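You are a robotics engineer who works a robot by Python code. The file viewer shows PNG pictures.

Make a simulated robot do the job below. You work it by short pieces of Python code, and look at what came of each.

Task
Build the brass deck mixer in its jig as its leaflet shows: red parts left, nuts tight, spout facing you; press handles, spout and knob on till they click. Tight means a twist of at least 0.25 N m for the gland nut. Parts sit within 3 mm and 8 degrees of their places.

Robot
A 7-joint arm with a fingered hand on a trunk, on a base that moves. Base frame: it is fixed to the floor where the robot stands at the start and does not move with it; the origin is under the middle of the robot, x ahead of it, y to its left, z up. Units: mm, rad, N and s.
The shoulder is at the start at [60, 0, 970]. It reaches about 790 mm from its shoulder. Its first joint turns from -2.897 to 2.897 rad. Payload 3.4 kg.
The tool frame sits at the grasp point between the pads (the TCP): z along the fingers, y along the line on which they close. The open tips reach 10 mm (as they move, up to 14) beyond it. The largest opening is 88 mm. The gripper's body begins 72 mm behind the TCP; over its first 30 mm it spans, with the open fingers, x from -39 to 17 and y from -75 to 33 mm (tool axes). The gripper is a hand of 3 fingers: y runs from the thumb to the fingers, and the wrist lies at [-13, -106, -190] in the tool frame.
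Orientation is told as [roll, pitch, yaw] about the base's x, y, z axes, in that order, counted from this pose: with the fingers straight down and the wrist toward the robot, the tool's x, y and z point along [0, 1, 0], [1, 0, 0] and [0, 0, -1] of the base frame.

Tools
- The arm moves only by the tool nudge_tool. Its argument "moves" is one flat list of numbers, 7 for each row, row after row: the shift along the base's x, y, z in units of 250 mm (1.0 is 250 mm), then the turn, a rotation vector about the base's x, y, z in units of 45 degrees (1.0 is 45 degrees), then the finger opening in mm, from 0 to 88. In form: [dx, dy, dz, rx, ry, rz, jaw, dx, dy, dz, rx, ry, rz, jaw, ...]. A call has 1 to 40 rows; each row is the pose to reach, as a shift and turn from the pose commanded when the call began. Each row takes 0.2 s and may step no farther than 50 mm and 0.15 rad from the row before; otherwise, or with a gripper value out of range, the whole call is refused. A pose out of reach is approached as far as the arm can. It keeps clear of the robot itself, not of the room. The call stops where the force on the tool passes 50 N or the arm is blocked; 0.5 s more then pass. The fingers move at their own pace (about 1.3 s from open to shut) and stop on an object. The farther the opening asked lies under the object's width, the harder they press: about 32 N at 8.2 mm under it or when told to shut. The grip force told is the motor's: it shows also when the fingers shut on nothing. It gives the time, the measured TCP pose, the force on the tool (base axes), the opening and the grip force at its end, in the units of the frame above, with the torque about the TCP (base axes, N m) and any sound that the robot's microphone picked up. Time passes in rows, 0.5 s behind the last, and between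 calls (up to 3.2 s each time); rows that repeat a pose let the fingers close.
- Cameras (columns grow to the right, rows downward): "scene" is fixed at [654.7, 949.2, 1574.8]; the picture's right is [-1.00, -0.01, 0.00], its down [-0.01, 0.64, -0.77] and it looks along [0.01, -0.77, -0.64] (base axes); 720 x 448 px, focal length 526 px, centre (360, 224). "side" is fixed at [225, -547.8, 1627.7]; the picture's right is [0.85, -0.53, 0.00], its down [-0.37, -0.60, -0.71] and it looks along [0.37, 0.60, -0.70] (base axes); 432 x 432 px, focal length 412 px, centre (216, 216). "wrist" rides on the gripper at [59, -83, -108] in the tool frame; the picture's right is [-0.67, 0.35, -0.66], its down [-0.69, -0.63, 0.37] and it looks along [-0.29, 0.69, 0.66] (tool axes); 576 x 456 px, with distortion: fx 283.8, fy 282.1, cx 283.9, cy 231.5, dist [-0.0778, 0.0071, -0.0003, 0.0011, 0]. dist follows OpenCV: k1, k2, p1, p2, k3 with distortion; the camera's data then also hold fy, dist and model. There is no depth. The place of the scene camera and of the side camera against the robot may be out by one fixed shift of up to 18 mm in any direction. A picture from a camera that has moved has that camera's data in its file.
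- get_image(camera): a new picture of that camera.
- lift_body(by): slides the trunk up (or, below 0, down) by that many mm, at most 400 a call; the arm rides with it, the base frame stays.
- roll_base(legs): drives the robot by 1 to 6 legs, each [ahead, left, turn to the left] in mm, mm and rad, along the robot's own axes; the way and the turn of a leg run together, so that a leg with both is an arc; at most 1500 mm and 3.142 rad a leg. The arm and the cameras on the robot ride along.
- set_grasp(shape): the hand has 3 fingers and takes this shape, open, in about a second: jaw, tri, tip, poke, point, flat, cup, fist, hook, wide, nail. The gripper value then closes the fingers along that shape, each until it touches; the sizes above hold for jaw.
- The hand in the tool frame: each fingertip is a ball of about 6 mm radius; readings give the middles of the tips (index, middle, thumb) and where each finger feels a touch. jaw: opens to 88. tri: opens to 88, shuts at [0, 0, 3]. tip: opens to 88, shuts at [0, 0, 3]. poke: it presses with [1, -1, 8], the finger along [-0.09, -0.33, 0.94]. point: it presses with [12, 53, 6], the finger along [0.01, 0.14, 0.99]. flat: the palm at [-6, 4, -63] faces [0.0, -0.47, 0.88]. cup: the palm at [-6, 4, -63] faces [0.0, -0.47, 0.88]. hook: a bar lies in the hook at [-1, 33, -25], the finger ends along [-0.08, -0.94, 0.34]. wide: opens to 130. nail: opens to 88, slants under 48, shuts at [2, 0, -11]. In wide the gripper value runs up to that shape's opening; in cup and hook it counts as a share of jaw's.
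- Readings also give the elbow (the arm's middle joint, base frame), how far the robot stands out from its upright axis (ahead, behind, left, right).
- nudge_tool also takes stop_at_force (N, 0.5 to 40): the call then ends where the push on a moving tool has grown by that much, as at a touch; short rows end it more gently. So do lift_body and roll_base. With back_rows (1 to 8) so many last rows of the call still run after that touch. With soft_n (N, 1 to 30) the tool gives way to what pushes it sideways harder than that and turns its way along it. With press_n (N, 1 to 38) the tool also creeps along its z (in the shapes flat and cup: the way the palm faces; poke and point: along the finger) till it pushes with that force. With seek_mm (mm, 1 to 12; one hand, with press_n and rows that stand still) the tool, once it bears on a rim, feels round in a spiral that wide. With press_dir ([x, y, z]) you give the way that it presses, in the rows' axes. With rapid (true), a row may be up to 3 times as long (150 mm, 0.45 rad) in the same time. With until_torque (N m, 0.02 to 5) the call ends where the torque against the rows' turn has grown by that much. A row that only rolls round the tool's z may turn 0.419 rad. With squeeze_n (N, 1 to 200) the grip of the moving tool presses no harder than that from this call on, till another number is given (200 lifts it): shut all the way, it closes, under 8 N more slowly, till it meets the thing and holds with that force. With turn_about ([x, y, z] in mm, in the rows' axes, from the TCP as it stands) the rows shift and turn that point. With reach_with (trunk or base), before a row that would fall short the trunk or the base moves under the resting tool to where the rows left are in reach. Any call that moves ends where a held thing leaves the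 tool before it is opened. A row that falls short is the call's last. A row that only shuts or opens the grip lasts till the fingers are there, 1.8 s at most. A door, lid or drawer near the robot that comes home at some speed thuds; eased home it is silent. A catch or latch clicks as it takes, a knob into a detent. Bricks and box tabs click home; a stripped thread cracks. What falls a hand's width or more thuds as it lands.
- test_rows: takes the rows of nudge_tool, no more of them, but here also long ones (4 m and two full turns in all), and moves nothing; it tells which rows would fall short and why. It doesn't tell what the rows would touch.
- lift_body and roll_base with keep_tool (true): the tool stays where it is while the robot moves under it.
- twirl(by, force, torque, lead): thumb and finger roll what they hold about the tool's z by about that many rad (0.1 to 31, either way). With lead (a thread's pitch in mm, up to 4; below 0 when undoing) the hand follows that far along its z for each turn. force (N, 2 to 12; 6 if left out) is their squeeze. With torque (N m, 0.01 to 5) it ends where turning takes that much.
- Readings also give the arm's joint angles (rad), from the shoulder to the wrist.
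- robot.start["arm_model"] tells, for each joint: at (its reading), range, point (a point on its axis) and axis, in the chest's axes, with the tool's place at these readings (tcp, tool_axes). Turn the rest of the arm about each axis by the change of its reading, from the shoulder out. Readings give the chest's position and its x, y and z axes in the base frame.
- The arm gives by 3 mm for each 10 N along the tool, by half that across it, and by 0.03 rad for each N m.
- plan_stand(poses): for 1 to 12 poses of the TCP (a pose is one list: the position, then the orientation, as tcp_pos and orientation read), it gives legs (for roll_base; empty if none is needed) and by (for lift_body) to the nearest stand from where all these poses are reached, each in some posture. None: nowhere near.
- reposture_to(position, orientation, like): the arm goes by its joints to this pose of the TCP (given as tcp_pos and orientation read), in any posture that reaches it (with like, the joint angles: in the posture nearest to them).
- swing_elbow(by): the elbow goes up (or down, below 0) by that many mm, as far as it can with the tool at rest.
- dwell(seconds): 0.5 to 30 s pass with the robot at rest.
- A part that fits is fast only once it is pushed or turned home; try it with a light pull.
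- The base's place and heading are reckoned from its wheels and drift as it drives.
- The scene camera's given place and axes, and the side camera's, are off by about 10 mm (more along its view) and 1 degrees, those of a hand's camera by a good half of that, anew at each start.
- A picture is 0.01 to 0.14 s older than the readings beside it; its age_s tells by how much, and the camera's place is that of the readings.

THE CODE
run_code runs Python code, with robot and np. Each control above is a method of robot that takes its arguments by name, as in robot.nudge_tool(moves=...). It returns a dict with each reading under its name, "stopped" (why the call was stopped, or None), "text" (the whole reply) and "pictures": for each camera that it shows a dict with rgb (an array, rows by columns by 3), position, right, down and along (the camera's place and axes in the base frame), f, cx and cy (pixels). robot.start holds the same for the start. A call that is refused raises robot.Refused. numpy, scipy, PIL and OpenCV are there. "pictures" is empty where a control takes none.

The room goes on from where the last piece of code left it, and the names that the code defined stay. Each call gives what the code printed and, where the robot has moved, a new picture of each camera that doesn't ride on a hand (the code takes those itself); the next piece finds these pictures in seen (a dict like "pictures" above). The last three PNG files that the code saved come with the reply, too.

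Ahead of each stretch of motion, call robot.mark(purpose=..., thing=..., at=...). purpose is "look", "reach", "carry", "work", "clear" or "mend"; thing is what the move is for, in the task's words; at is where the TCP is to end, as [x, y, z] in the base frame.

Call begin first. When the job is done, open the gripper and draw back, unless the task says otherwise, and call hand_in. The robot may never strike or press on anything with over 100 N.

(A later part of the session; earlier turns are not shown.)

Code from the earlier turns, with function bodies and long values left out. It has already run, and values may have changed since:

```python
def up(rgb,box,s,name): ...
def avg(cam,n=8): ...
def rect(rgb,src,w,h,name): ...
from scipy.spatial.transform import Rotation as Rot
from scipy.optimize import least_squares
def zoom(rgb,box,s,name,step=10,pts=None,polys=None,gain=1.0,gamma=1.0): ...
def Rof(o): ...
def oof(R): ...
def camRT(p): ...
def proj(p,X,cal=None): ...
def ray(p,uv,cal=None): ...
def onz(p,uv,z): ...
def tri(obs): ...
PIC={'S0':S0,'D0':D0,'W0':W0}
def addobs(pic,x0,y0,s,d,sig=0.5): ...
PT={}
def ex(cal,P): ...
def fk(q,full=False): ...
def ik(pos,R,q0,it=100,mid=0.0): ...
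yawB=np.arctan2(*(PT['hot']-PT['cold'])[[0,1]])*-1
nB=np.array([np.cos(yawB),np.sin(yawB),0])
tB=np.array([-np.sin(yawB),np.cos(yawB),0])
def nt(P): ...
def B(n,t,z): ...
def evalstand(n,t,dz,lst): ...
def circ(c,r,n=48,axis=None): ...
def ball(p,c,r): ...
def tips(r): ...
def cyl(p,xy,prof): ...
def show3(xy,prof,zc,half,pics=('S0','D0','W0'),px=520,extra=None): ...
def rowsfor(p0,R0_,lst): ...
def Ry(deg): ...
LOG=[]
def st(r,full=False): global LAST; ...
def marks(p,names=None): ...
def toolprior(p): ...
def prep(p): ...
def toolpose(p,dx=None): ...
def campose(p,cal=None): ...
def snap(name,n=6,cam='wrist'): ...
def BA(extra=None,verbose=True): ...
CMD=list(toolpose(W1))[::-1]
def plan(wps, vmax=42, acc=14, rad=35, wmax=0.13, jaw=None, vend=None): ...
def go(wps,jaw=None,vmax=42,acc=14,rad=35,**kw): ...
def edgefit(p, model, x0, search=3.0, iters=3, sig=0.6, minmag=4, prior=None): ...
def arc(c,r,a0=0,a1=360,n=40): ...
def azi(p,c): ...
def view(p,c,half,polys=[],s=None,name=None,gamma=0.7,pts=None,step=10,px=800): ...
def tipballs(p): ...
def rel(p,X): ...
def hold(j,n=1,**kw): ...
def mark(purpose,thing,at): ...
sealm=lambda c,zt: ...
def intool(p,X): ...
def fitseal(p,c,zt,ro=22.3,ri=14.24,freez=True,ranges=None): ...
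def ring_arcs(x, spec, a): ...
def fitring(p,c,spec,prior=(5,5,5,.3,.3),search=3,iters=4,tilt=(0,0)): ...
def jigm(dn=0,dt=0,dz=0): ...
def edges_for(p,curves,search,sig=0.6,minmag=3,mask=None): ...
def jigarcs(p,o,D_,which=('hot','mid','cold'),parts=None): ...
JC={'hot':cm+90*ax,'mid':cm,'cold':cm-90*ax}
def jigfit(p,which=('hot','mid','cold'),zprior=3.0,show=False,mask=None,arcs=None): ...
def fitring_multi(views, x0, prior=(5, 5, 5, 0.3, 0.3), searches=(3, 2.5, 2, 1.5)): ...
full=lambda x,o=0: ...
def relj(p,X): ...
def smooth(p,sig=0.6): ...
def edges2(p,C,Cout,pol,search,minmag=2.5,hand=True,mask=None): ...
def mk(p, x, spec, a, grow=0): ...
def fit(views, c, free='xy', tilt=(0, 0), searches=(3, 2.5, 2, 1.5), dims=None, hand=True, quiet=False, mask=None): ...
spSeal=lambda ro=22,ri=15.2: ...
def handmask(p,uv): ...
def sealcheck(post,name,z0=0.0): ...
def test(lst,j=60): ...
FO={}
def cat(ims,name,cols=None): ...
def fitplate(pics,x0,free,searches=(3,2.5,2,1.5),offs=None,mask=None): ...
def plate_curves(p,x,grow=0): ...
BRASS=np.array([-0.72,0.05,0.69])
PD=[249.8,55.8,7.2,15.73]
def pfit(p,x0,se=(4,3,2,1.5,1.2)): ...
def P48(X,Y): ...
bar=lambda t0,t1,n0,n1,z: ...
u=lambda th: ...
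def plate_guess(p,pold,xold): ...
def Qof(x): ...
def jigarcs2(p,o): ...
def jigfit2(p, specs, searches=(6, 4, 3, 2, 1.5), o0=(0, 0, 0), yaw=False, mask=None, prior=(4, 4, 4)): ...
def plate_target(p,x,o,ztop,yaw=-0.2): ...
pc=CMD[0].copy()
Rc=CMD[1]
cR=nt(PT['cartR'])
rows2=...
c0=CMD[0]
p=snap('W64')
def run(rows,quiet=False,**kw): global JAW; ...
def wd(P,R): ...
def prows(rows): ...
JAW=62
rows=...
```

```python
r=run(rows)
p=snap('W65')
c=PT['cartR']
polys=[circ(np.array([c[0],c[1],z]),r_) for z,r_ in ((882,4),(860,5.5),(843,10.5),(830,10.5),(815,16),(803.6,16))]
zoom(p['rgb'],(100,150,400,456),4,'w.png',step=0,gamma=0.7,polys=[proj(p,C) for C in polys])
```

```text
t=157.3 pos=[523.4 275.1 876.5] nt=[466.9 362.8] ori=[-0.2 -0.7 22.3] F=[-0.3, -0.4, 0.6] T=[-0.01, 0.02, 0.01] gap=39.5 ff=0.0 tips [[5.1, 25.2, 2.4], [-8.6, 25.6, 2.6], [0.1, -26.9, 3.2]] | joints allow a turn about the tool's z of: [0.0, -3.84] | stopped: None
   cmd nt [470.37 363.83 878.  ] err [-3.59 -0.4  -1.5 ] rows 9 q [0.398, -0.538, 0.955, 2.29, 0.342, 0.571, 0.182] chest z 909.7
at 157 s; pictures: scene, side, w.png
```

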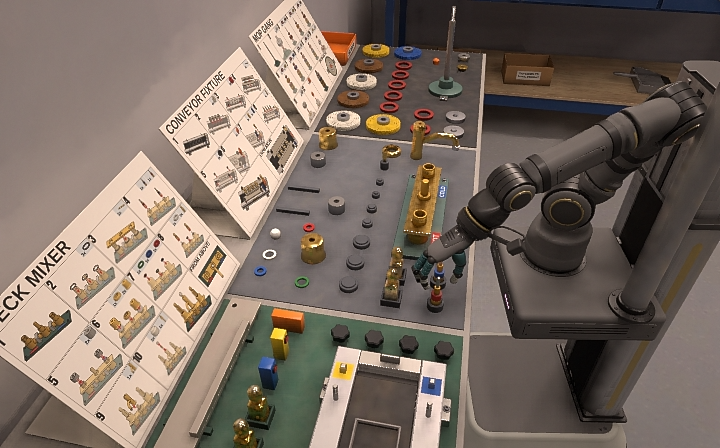

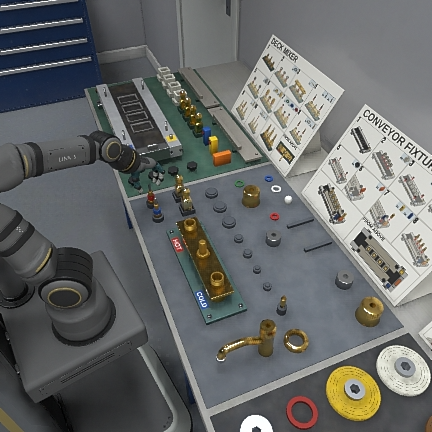

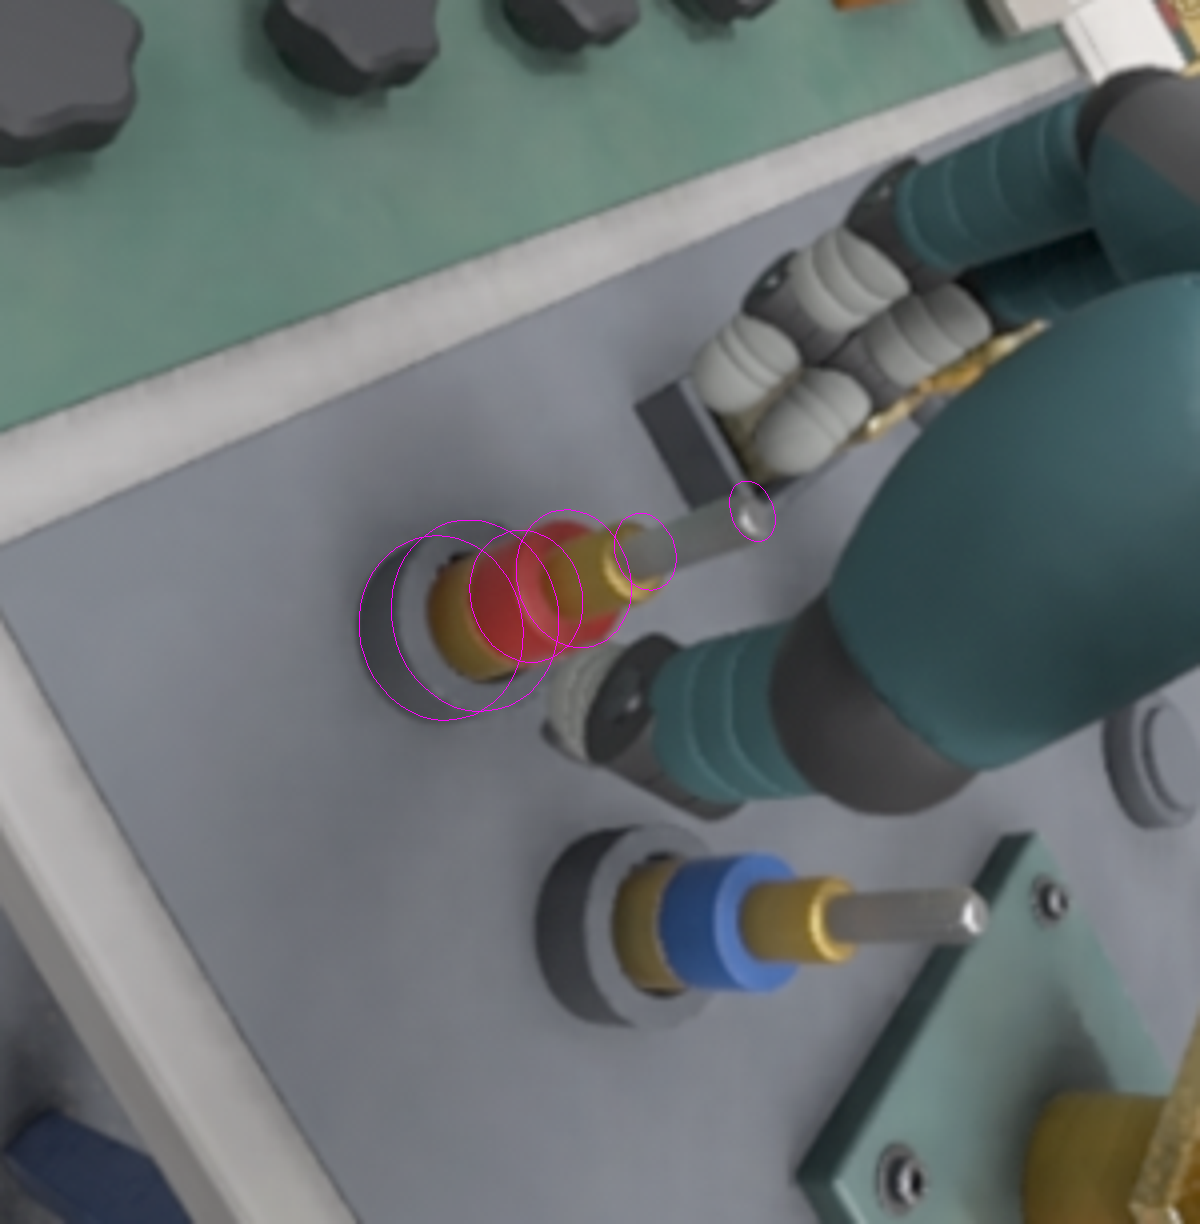

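```python
CMD[0]=np.array(LAST['tcp_pos'])+[0.5,0,1.3]
p=PIC['W65']; p['cmd']=(CMD[0].copy(),CMD[1].copy())
RED=np.array([-1,0.4,0.4]); BLUE=np.array([0.6,0.2,-0.8])
def cspec(col):
    return lambda rb,zc0,zc1,rn,zn,rs,zt:[(rb,zc0,-70,70,-np.array(col)*-1 ),(rb,zc1,120,150,col),(rb,zc1,-150,-120,col),('L',rb,zc0+1,rb,zc1-2,1,col),('L',rb,zc0+1,rb,zc1-2,-1,col),
      (rn,zc1,-70,70,-np.array(col)),('L',rn,zc1+3,rn,zn-2,1,BRASS),('L',rn,zc1+3,rn,zn-2,-1,BRASS),(rs,zn,-60,60,-BRASS),('L',rs,zn+8,rs,zt-4,1,0),('L',rs,zn+8,rs,zt-4,-1,0),(rs*0.6,zt,150,210,0)]
d0=[10.3,26,39,5.8,55,3.5,79]
c=PT['cartB'].copy(); c[2]=803.6
hb,cvh=fit([(p,lambda r_,h:[(r_,0,-70,70,1),(r_,h,-70,70,-1)])],c,'xy',dims=[16,11.5],searches=(4,3,2,1.5))
xb,cvb=fit([(p,cspec(BLUE))],hb[:3],'xy',dims=d0,searches=(4,3,2,1.5),hand=False)
c=PT['cartR'].copy(); c[2]=803.6
xr,cvr=fit([(p,cspec(RED)(*xb[5:]))],c+B(-1,-1,0),'xy',searches=(4,3,2,1.5),hand=False)
cat([zoom(p['rgb'],(180,260,305,335),10,None,step=0,gamma=0.7,polys=[proj(p,C) for C in cvr[0]]),zoom(p['rgb'],(228,345,353,420),10,None,step=0,gamma=0.7,polys=[proj(p,C) for C in cvb[0]+cvh[0]])],'w.png',1)
cat([zoom(p['rgb'],(245,262,305,307),16,None,step=0,gamma=0.7),zoom(p['rgb'],(295,357,355,402),16,None,step=0,gamma=0.7)],'a.png',1)
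```

```text
fit nt [468.04 301.49 803.6 ]  in tool [-57.39 -22.93  72.02] dims [15.83 14.57] res 0.11 n 74
fit nt [467.82 301.6  803.6 ]  in tool [-57.2  -23.09  72.02] dims [ 9.62 25.74 39.93  5.7  55.26  3.4  77.32] res 0.12 n 193
fit nt [467.74 361.58 803.6 ]  in tool [-1.69 -0.39 72.09]  res 0.37 n 179
at 157 s; pictures: w.png, a.png
```

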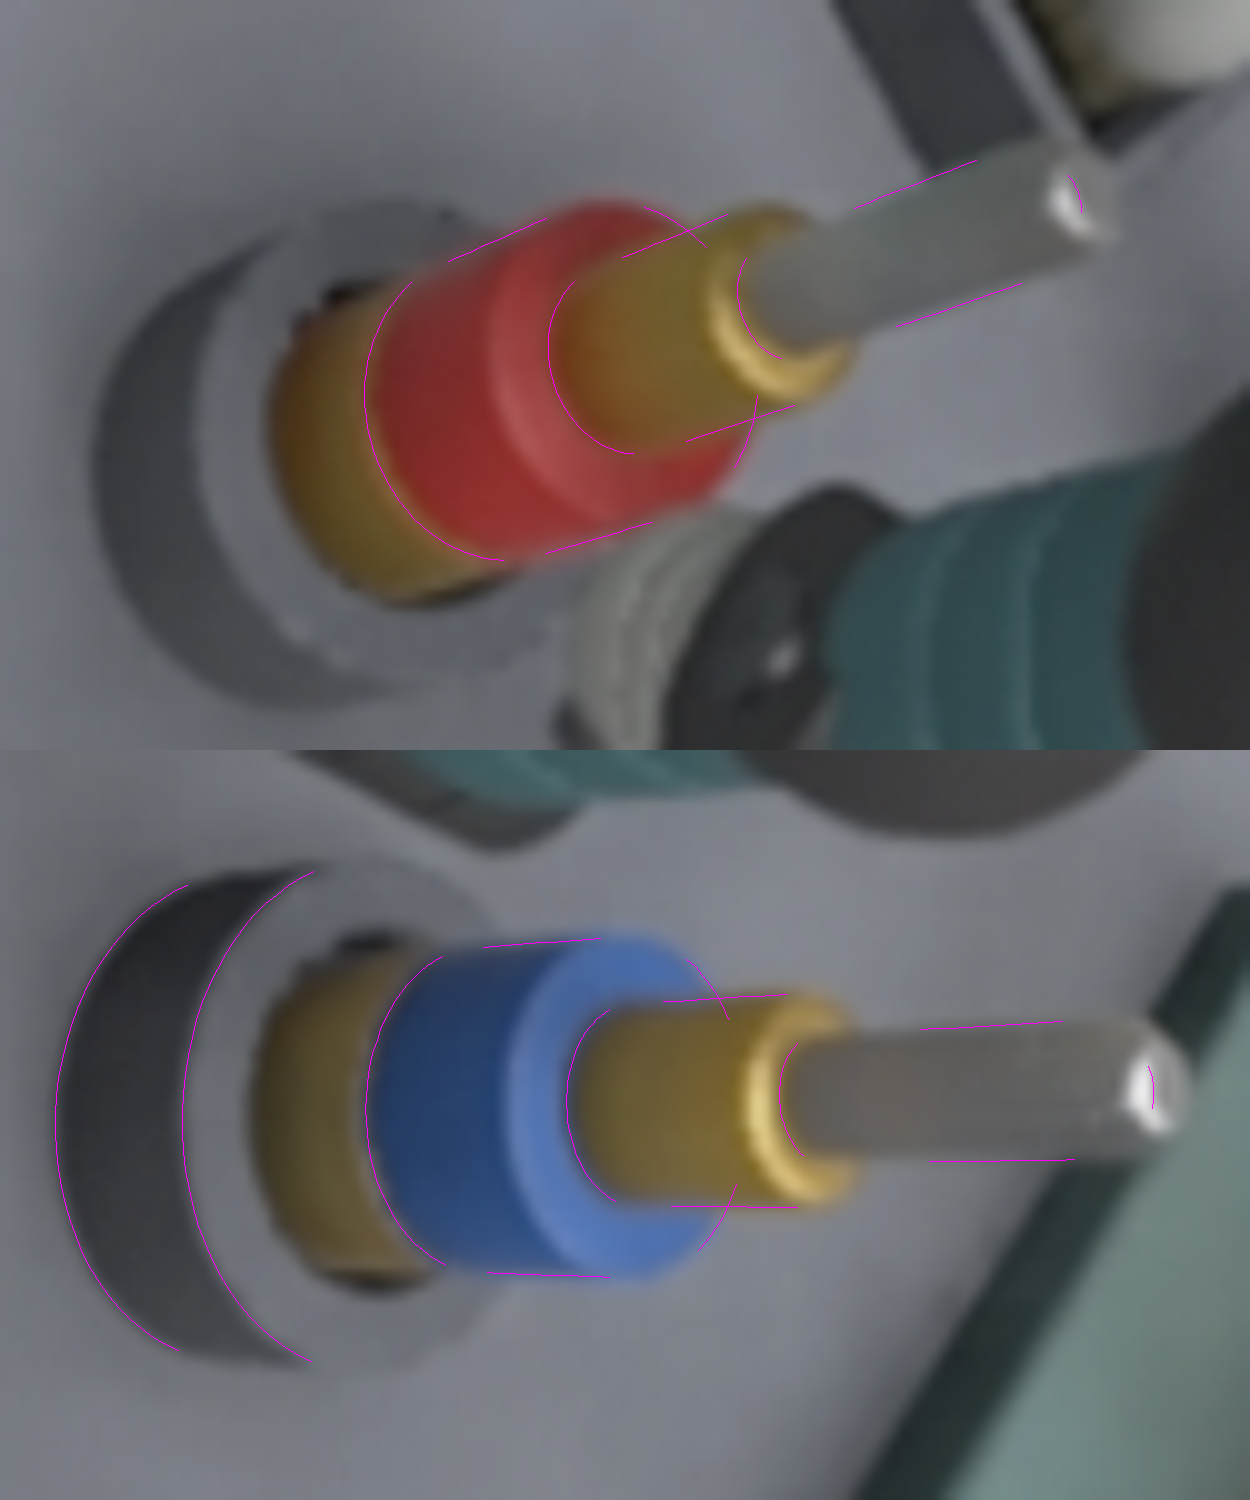

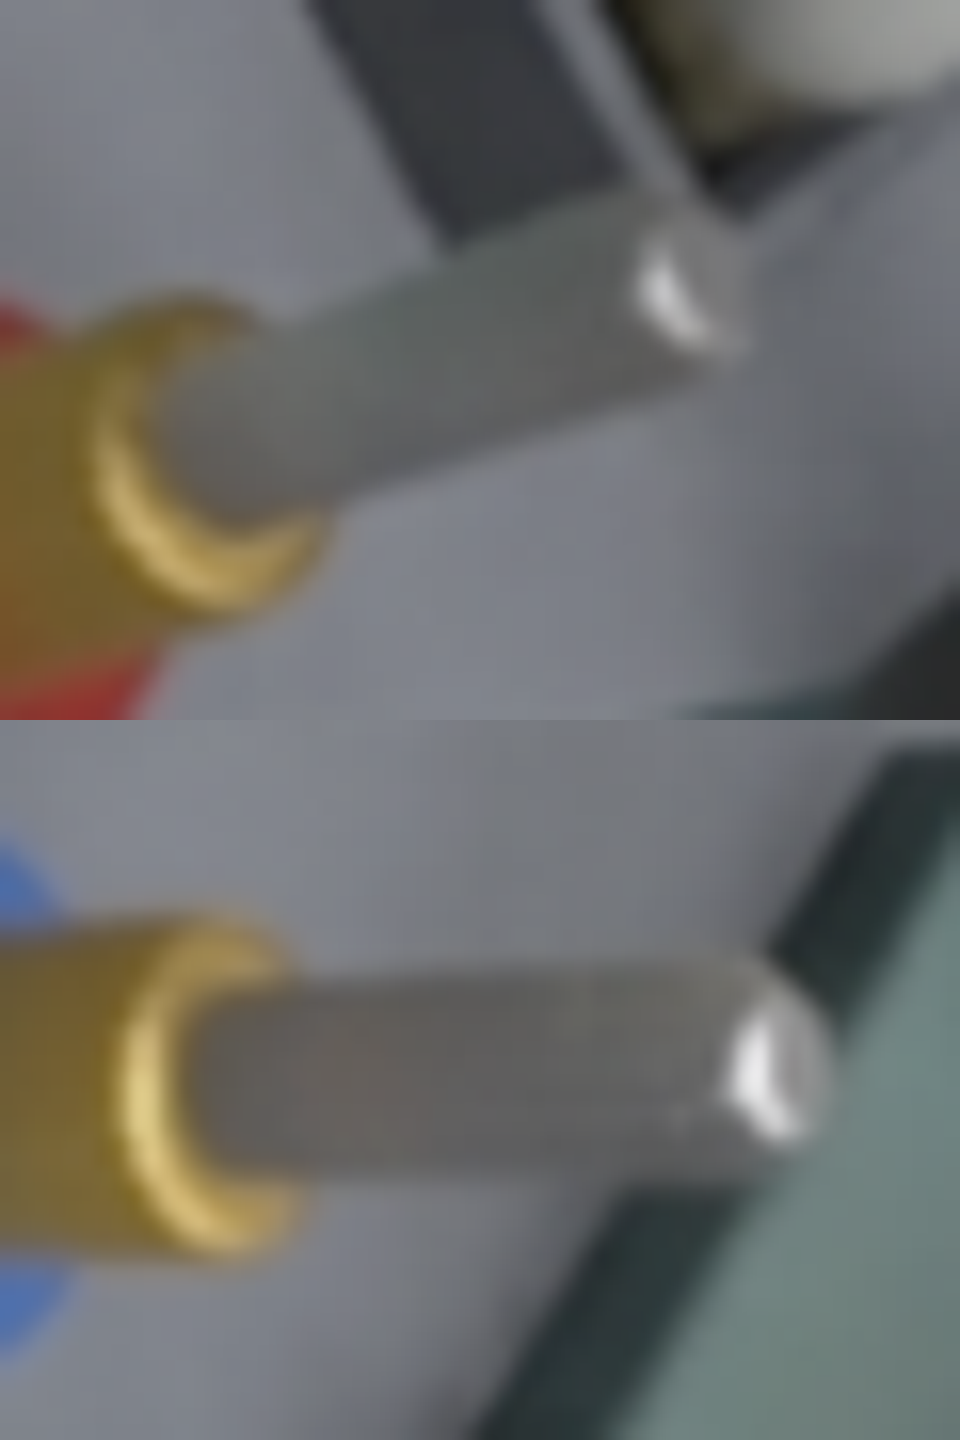

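```python
ims=[]
for nm in ('W63','W64'):
    p=PIC[nm]
    o,cv=jigfit2(p,{'hot':[(11.49,883.6,0,360,1)],'cold':[(11.49,883.6,0,360,1)]},searches=(4,3,2,1.5))
    c=JC['hot']+o[:3]
    xf,cf=fit([(p,[(11.49,0,150,210,-1)])],c+[0,0,856],'z',searches=(6,4,3,2))
    ims.append(view(p,c+[0,0,875],28,polys=[cv[0],cf[0][0]],px=700,step=0))
p=PIC['W53']
xn,cn=fit([(p,lambda r_,h,rh:[(r_,h,-70,70,-1),(r_,h,110,250,-1),(r_,0,-70,70,1),(rh,h,0,360,1)])],B(724,108,803.6),'xy',dims=[18,26.4,5.5],searches=(5,4,3,2))
ims.append(view(p,xn[:3]+[0,0,15],30,polys=cn[0],px=700,step=0))
ims.append(view(p,xn[:3]+[0,0,15],30,px=700,step=0))
cat(ims,'a.png',2)
```

```text
jig offset nt [-0.36 -1.31 -0.54] yaw -0.00 res 0.13 n 184 tool rel. jig [522.71  95.18 896.11] cmd [524.5  96.  897. ]
fit nt [523.23 181.86 856.98]  in tool [87.93  0.53 38.75]  res 0.03 n 16
jig offset nt [ 0.38 -0.95 -0.14] yaw -0.00 res 0.24 n 184 tool rel. jig [510.65 159.19 920.01] cmd [470.37 363.83 876.  ]
fit nt [523.97 182.22 857.25]  in tool [23.87 12.9  62.67]  res 0.12 n 16
fit nt [722.99 107.05 803.6 ]  in tool [ 74.64 -21.61   8.6 ] dims [17.47 28.15  5.15] res 0.59 n 144
at 157 s; pictures: a.png
```

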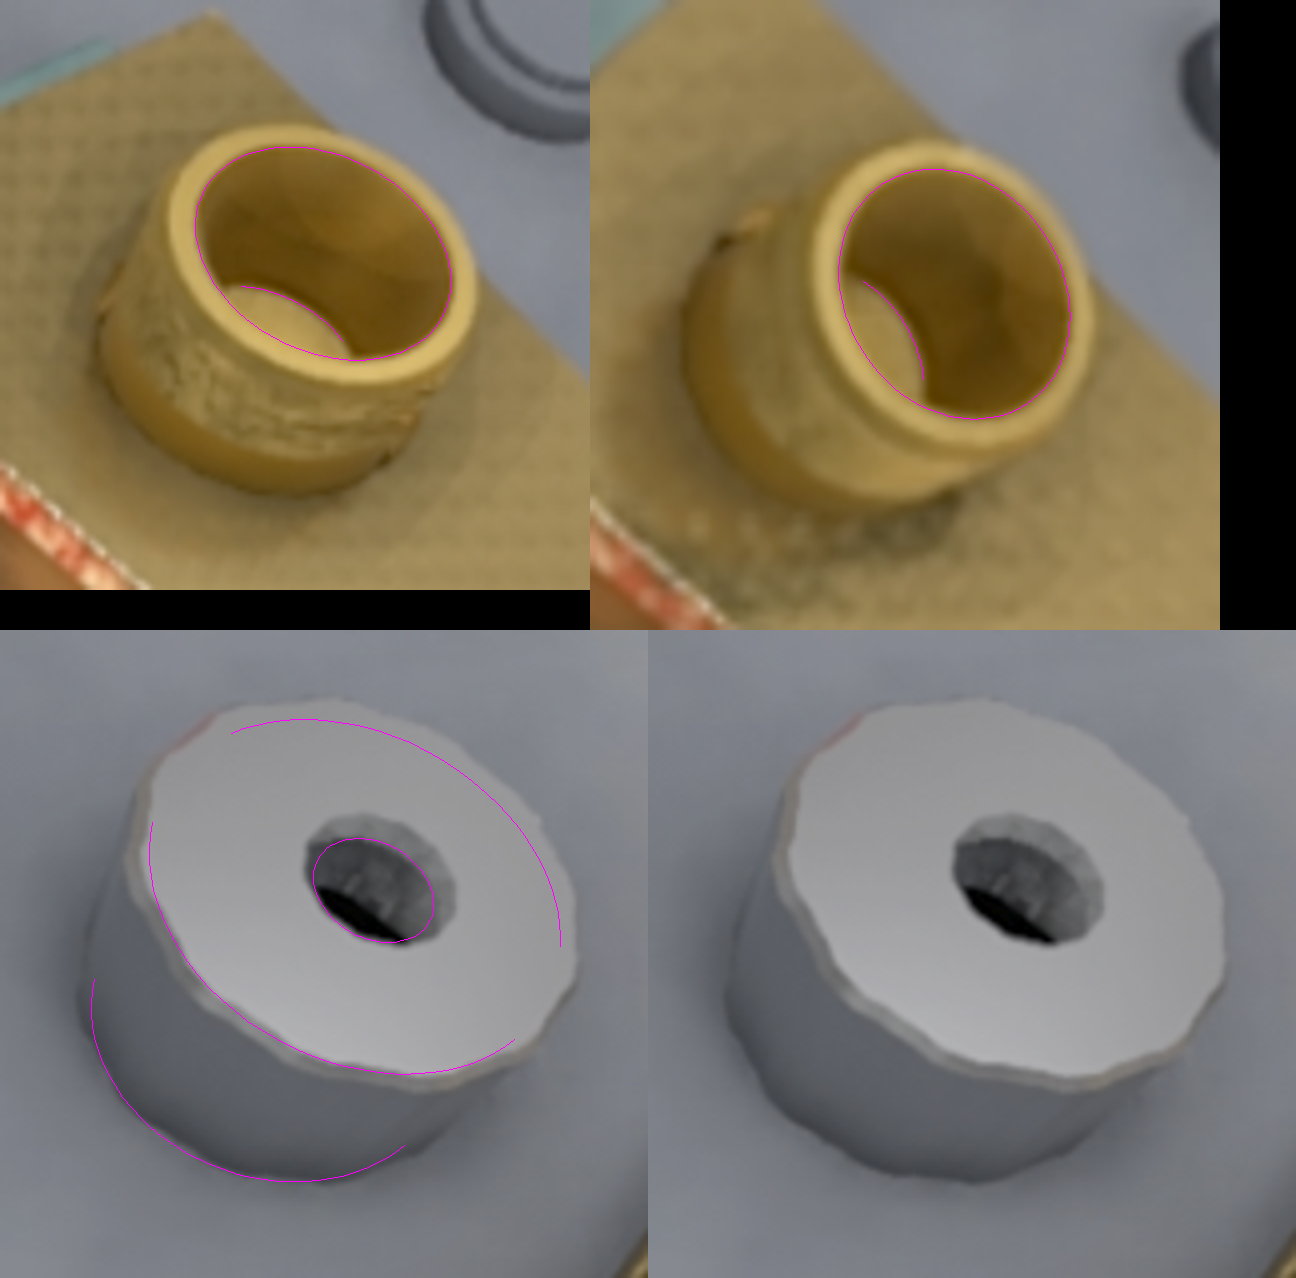

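```python
p=PIC['W65']; Rt,tt=toolpose(p)
Rd=Ry(22); Rc=Rd@Rt.T@CMD[1]
neck=np.array([xr[0],xr[1],803.6+48.5])
Pd=rel(p,neck-Rd@np.array([-1.7,-1.0,3.0])); print(nt(Pd))
r=go([(Pd,Rc)],jaw=lambda u:40-12*u,vmax=14,acc=6)
r=hold(0,5,squeeze_n=9)
p=snap('W66')
CD=list(xb[5:]); 
def cartfit(p,c,col,tilt=(0,0),free='xyzt',se=(4,3,2,1.5)):
    rb,zc0,zc1,rn,zn,rs,zt=CD; col=np.array(col)
    sp=[(rb,zc0,-70,70,col),('L',rb,zc0+1,rb,zc1-2,1,col),('L',rb,zc0+1,rb,zc1-2,-1,col),(rn,zc1,-70,70,-col),('L',rb,16,rb,zc0-1,1,BRASS),('L',rb,16,rb,zc0-1,-1,BRASS),(rs,zn,-60,60,-BRASS),('L',rs,zn+6,rs,zt-4,1,0),('L',rs,zn+6,rs,zt-4,-1,0)]
    return fit([(p,sp)],c,free,tilt=tilt,searches=se,hand=False)
x66,cv=cartfit(p,xr[:3],RED)
zoom(p['rgb'],(190,210,370,330),7,'w.png',step=0,gamma=0.7,polys=[proj(p,C) for C in cv[0]])
```

```text
[468.86 363.22 857.22]
t=158.4 pos=[525.7 275.3 854. ] nt=[469.1 363.4] ori=[-0.1  0.2 22. ] F=[0.8, 0.1, -0.1] T=[0.01, 0.04, 0.01] gap=26.5 ff=0.0 tips [[4.9, 17.9, 3.1], [-9.8, 20.7, 2.4], [-0.4, -18.1, 1.6]] | joints allow a turn about the tool's z of: [0.0, -4.014] | stopped: None
   cmd nt [468.86 363.22 857.22] err [ 0.31  0.14 -3.22] rows 3 q [0.45, -0.497, 1.03, 2.318, 0.328, 0.506, 0.211] chest z 909.7
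t=160.4 pos=[525.8 275.3 854.1] nt=[469.2 363.4] ori=[-0.1  0.2 22. ] F=[-0.7, 0.1, -0.3] T=[0.04, 0.02, 0.01] gap=5.2 ff=5.9 tips [[5.3, 7.9, 2.8], [-9.9, 9.1, 4.6], [1.5, -8.2, 1.3]] | mean force: [-0.04, -0.03, 0.19] ; touch: [[2.0, 4.8, 3.9], [-7.4, 5.9, 2.6], [-1.0, -4.0, 2.7]] ; joints allow a turn about the tool's z of: [0.0, -4.014] | stopped: None
   cmd nt [468.86 363.22 857.22] err [ 0.41  0.14 -3.12] rows 5 q [0.449, -0.497, 1.03, 2.318, 0.328, 0.506, 0.211] chest z 909.7
fit nt [473.73 360.86 808.01] tilt(nt) [-12.04   2.61] in tool [-3.87  3.54 46.35]  res 0.23 n 105
at 160 s; pictures: scene, side, w.png
```

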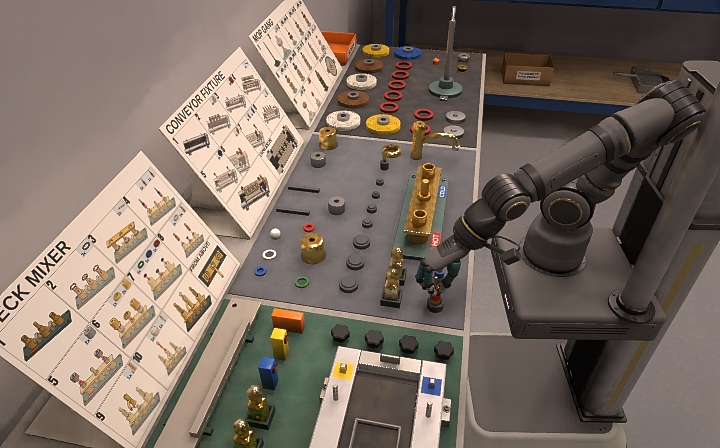

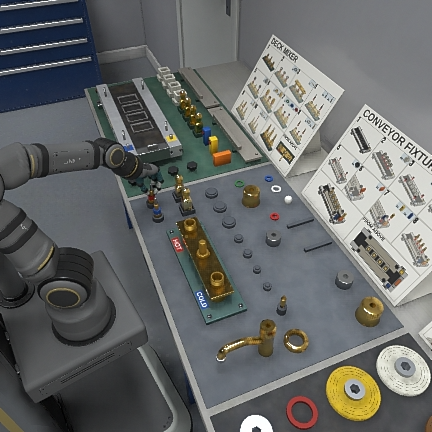

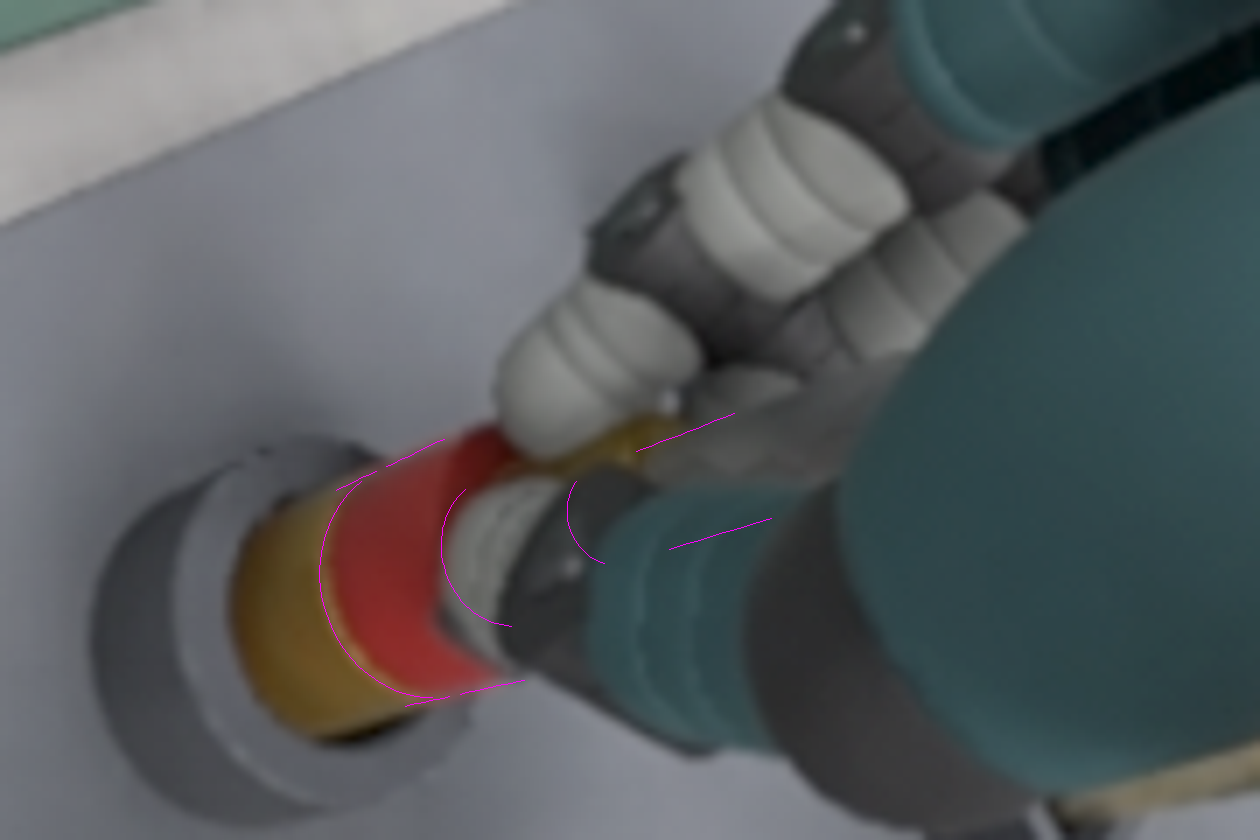

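```python
h=nt(JC['hot'])
mark("carry","red cartridge",B(h[0],h[1],909))
n0=nt(CMD[0]); Rc=CMD[1]
Ph=JC['hot']+[0,0,943]-Ry(22)@np.array([-2,0,0.])
rows=[(CMD[0]+[0,0,3],Rc,0),(CMD[0]+[0,0,11],Rc,0)]
c0=CMD[0]; CMD[0]=rows[-1][0]
rows+=plan([(B(n0[0],n0[1],935),Rc,35),(B(510,270,958),Rc,40),(Ph+[0,0,10],Rc,12),(Ph,Rc)],vmax=40,acc=12,jaw=0); CMD[0]=c0
prows(rows); test([(r_[0],r_[1]) for r_ in rows],0)
r=run(rows)
p=snap('W67')
zoom(p['rgb'],(150,210,370,350),6,'w.png',step=0,gamma=0.7)
```

```text
[468.9 363.2 860.2] yaw 21.7 j 0 wd 262
[468.9 363.2 868.2] yaw 21.7 j 0 wd 262
[468.9 363.2 877.9] yaw 21.7 j 0 wd 262
[468.9 363.2 900.7] yaw 21.7 j 0 wd 262
[473.8 351.9 932.2] yaw 21.7 j 0 wd 256
[488.5 318.7 946. ] yaw 21.7 j 0 wd 242
[503.1 283.  953.6] yaw 21.7 j 0 wd 231
[513.4 245.2 956.1] yaw 21.7 j 0 wd 222
[519.  210.8 954.5] yaw 21.7 j 0 wd 215
[522.3 188.7 951.4] yaw 21.7 j 0 wd 214
[522.8 185.  943. ] yaw 21.7 j 0 wd 214
every row is in reach
t=163.1 pos=[546.9  90.8 941.3] nt=[522.4 185.5] ori=[ 0.   0.2 22. ] F=[-0.4, 0.7, -1.0] T=[0.03, -0.02, -0.02] gap=6.0 ff=8.6 tips [[5.5, 6.4, 2.3], [-8.3, 9.3, 2.5], [1.5, -8.2, 1.3]] | touch: [[2.5, 4.1, 2.3], [-7.2, 6.2, 3.2], [-1.0, -4.5, 2.1]] ; joints allow a turn about the tool's z of: [0.349, -2.618] | stopped: None
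   cmd nt [522.85 185.03 943.  ] err [-0.33  0.55 -1.7 ] rows 11 q [0.271, -0.538, 0.175, 2.272, 0.372, 0.805, -0.473] chest z 908.5
at 163 s; pictures: scene, side, w.png
```

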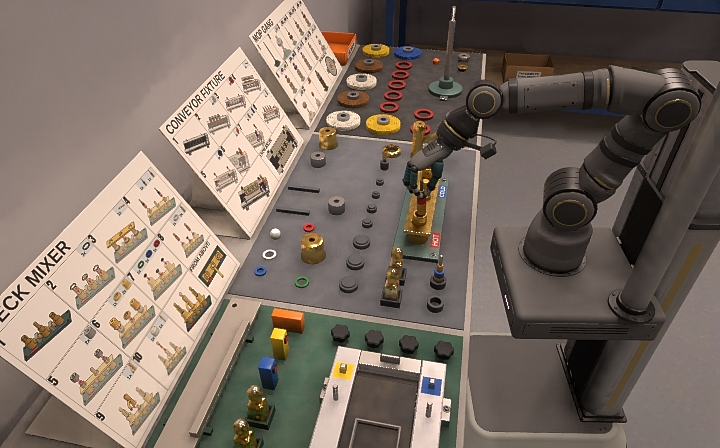

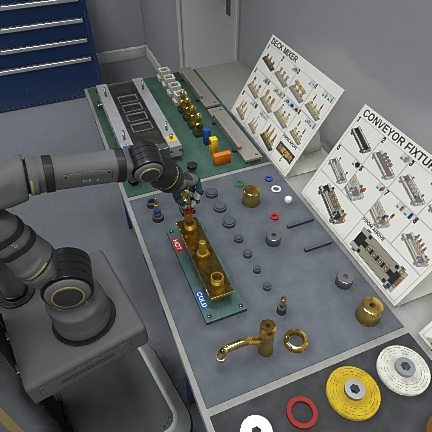

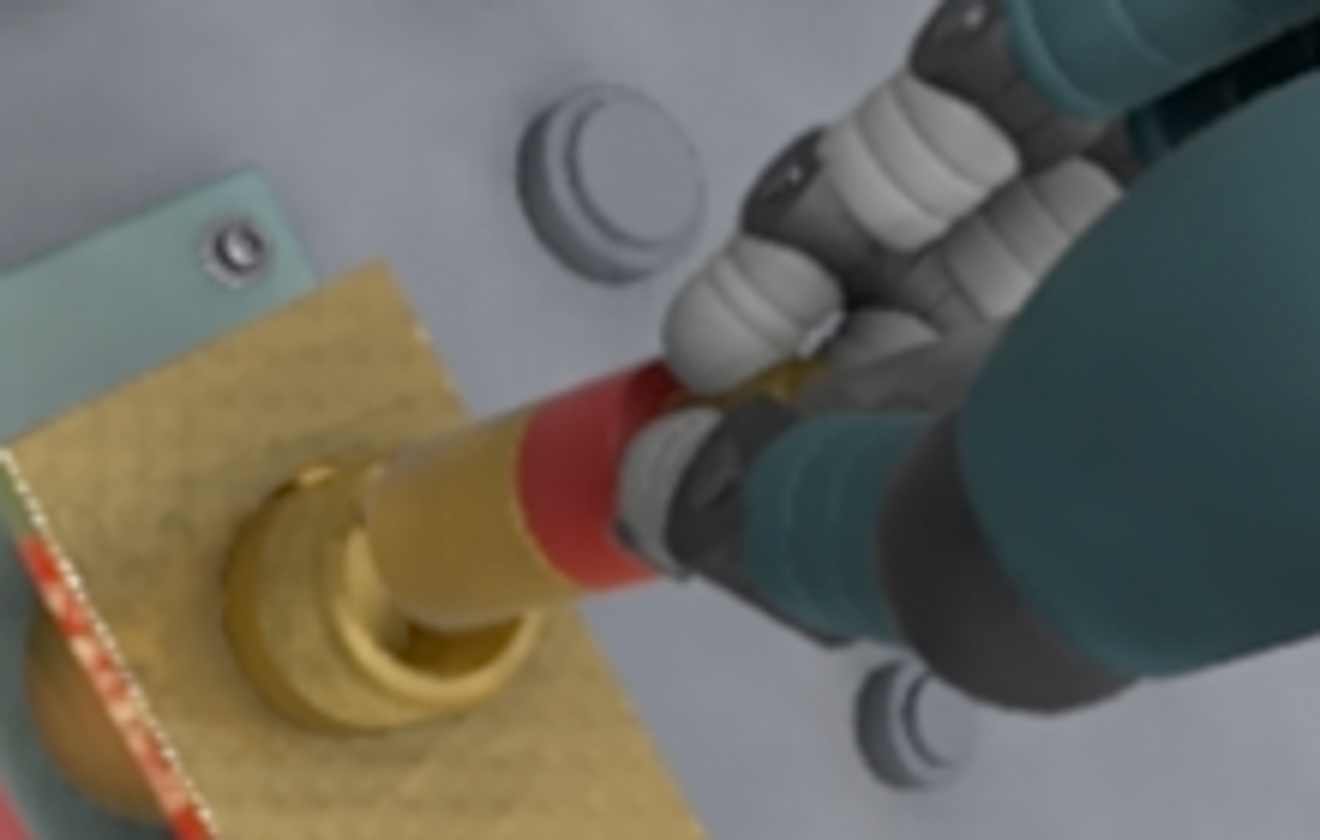

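```python
p=PIC['W67']; s=snap('S6',8,'scene'); d=snap('D6',8,'side')
print(FO)
o,cvj=jigfit2(p,{'hot':[(11.49,883.6,0,120,1),(13.3,883.5,0,120,-1)],'cold':[(11.49,883.6,0,360,1)]},searches=(4,3,2,1.5))
rb,zc0,zc1,rn,zn,rs,zt=CD
Rt,tt=toolpose(p)
def cspec2(col): return [(rb,zc0,-70,70,col),('L',rb,zc0+1,rb,zc1-4,1,col),('L',rb,zc0+1,rb,zc1-4,-1,col),('L',rb,3,rb,zc0-1,1,0),('L',rb,3,rb,zc0-1,-1,0),(rb,0.7,-60,70,0)]
c0=tt+Rt@np.array([2,1,50.5]); 
tl=np.cross([0,0,1.],(tt+Rt@np.array([-1.5,0.5,2.5])-c0)/48)
x67,cv=fit([(p,cspec2(RED))],c0,'xyzt',tilt=tl[:2],searches=(5,4,3,2,1.5),hand=False)
Q=Rot.from_rotvec([x67[3],x67[4],0]).as_matrix(); print('neck in tool',intool(p,x67[:3]+Q@[0,0,48]))
def cartpolys(x,off=0):
    Q=Rot.from_rotvec([x[3],x[4],0]).as_matrix()
    return [x[:3]+off+circ(np.array([0,0,z]),r_)@Q.T for z,r_ in ((0,rb),(zc0,rb),(zc1,rb),(zn,rn),(79,3))]
cat([zoom(p['rgb'],(150,230,370,350),7,None,step=0,gamma=0.7,polys=[proj(p,C) for C in cv[0]+cvj+cartpolys(x67)[2:]]),
     view(s,x67[:3]+[0,0,25],55,px=750,step=0,polys=cartpolys(x67,FO['hot','scene']-o[:3])),view(d,x67[:3]+[0,0,25],55,px=750,step=0,polys=cartpolys(x67,FO['hot','side']-o[:3]))][:1],'w.png',1)
cat([view(s,x67[:3]+[0,0,25],55,px=750,step=0,polys=cartpolys(x67,FO['hot','scene']-o[:3])),view(d,x67[:3]+[0,0,25],55,px=750,step=0,polys=cartpolys(x67,FO['hot','side']-o[:3]))],'a.png')
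```

```text
{('hot', 'scene'): array([-0.04,  0.64,  0.  ]), ('hot', 'side'): array([-0.68, -1.42,  0.  ]), ('cold', 'scene'): array([-0.26,  0.38,  0.  ]), ('cold', 'side'): array([ 0.01, -0.84,  0.  ])}
jig offset nt [-6.22  0.94 10.8 ] yaw 0.00 res 0.25 n 63 tool rel. jig [528.16 184.58 930.16] cmd [522.85 185.03 943.  ]
fit nt [519.15 186.64 894.76] tilt(nt) [ 0.41 -2.01] in tool [ 2.09 -2.02 46.21]  res 0.17 n 129
neck in tool [ 0.39 -2.49 -1.76]
at 163 s; pictures: w.png, a.png
```

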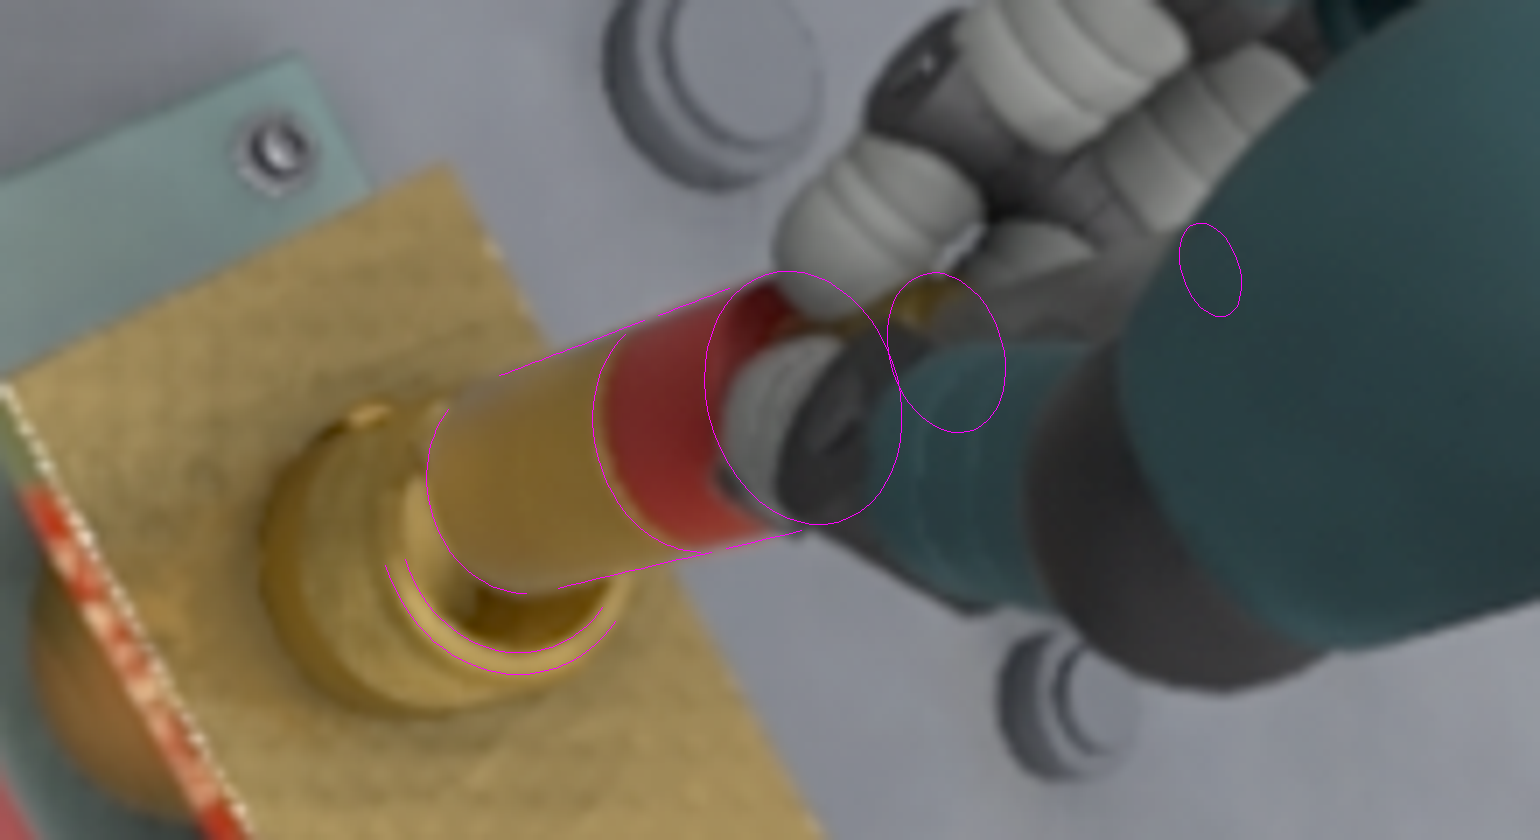

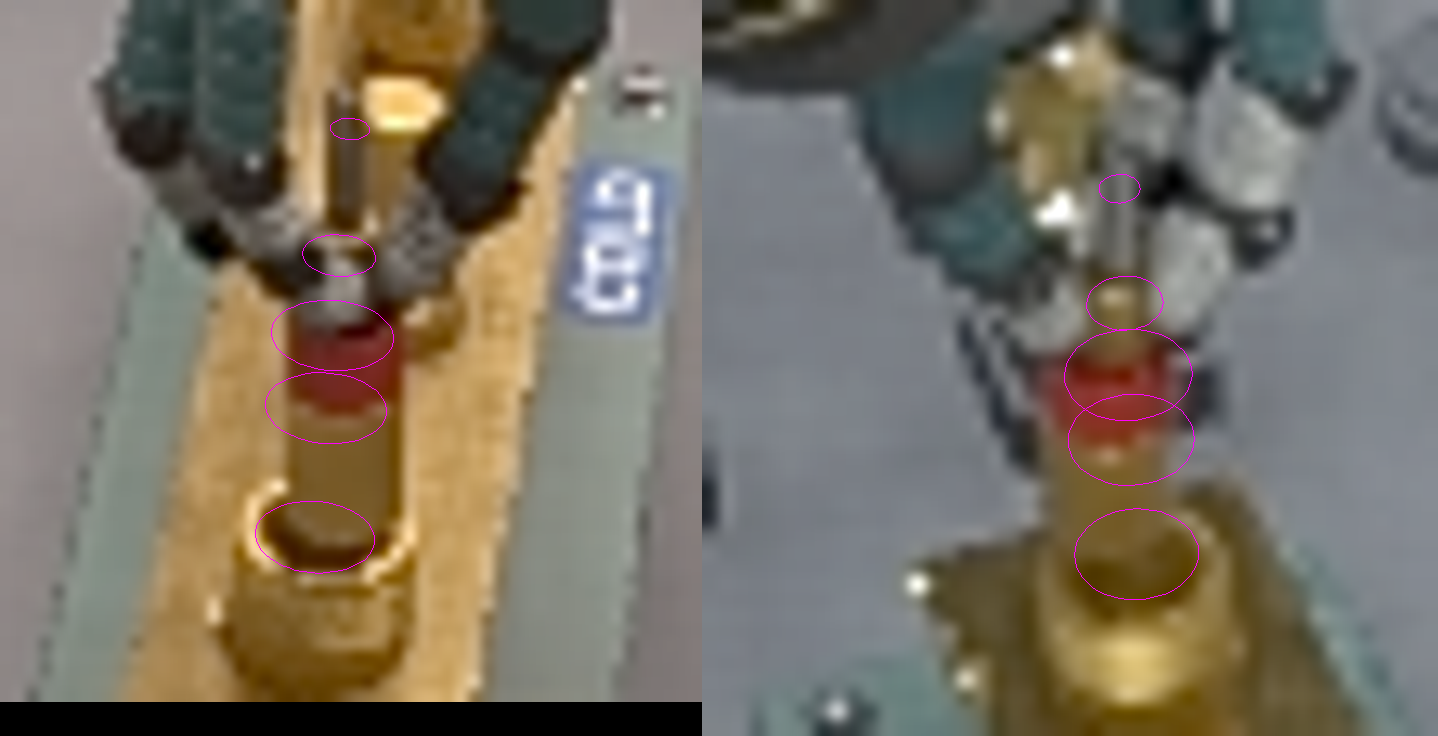

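```python
def plate_out(p,x,g=0): return plate_curves(p,x,g)[:4]
p=PIC['W63']; 
# plate pose relative to the jig
XP=np.array(list(JC['mid'][:2]+p['o'][:2])+[860.3+p['o'][2],yawB-0.005]+PD+[0,0])
_pc=plate_curves
def fitout(p,x,free,searches=(4,3,2,1.5),mask=None):
    x=np.array(x,float)
    for se in searches:
        E=[edges2(p,C,Co,BRASS,se,mask=mask) for C,Co in zip(plate_out(p,x),plate_out(p,x,0.3))]
        def res(y):
            xx=x.copy(); xx[free]=y
            return np.concatenate([((proj(p,C)-e[1])*e[2]).sum(1)[e[0]] for C,e in zip(plate_out(p,xx),E)])
        s=least_squares(res,x[free],loss='cauchy',f_scale=0.4,x_scale='jac'); x[free]=s.x
    return x,np.median(np.abs(s.fun)),len(s.fun)
for nm in ('W63','W64'):
    p=PIC[nm]; x,rs_,n_=fitout(p,XP,[0,1,2,3]); print(nm,nt(x[:3]-p['o']),np.degrees(x[3]-yawB),rs_,n_)
    x,rs_,n_=fitout(p,XP,[0,1,2,3,8,9]); print(nm,nt(x[:3]-p['o']),np.degrees(x[3]-yawB),np.degrees(x[8:]),rs_,n_)
p=PIC['W67']; x,rs_,n_=fitout(p,XP,[0,1,2],searches=(6,4,3,2,1.5)); print(nt(x[:3]),rs_,n_)
zoom(p['rgb'],(60,150,400,456),4,'w.png',step=0,gamma=0.7,polys=[proj(p,C) for C in plate_out(p,x)])
```

```text
W63 [523.32  93.55 861.24] -0.7792228889310892 0.1248272904135444 76
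W63 [523.17  93.07 861.49] -0.625664327094855 [0.36 0.31] 0.11485914133593005 77
W64 [523.31  93.53 861.28] -0.7485625121732383 0.1272507900855273 84
W64 [521.21  93.44 868.07] -0.3081802529230177 [-0.85  4.97] 0.2936703736061227 67
[523.92  92.39 860.35] 0.25004266153447463 62
at 163 s; pictures: w.png
```

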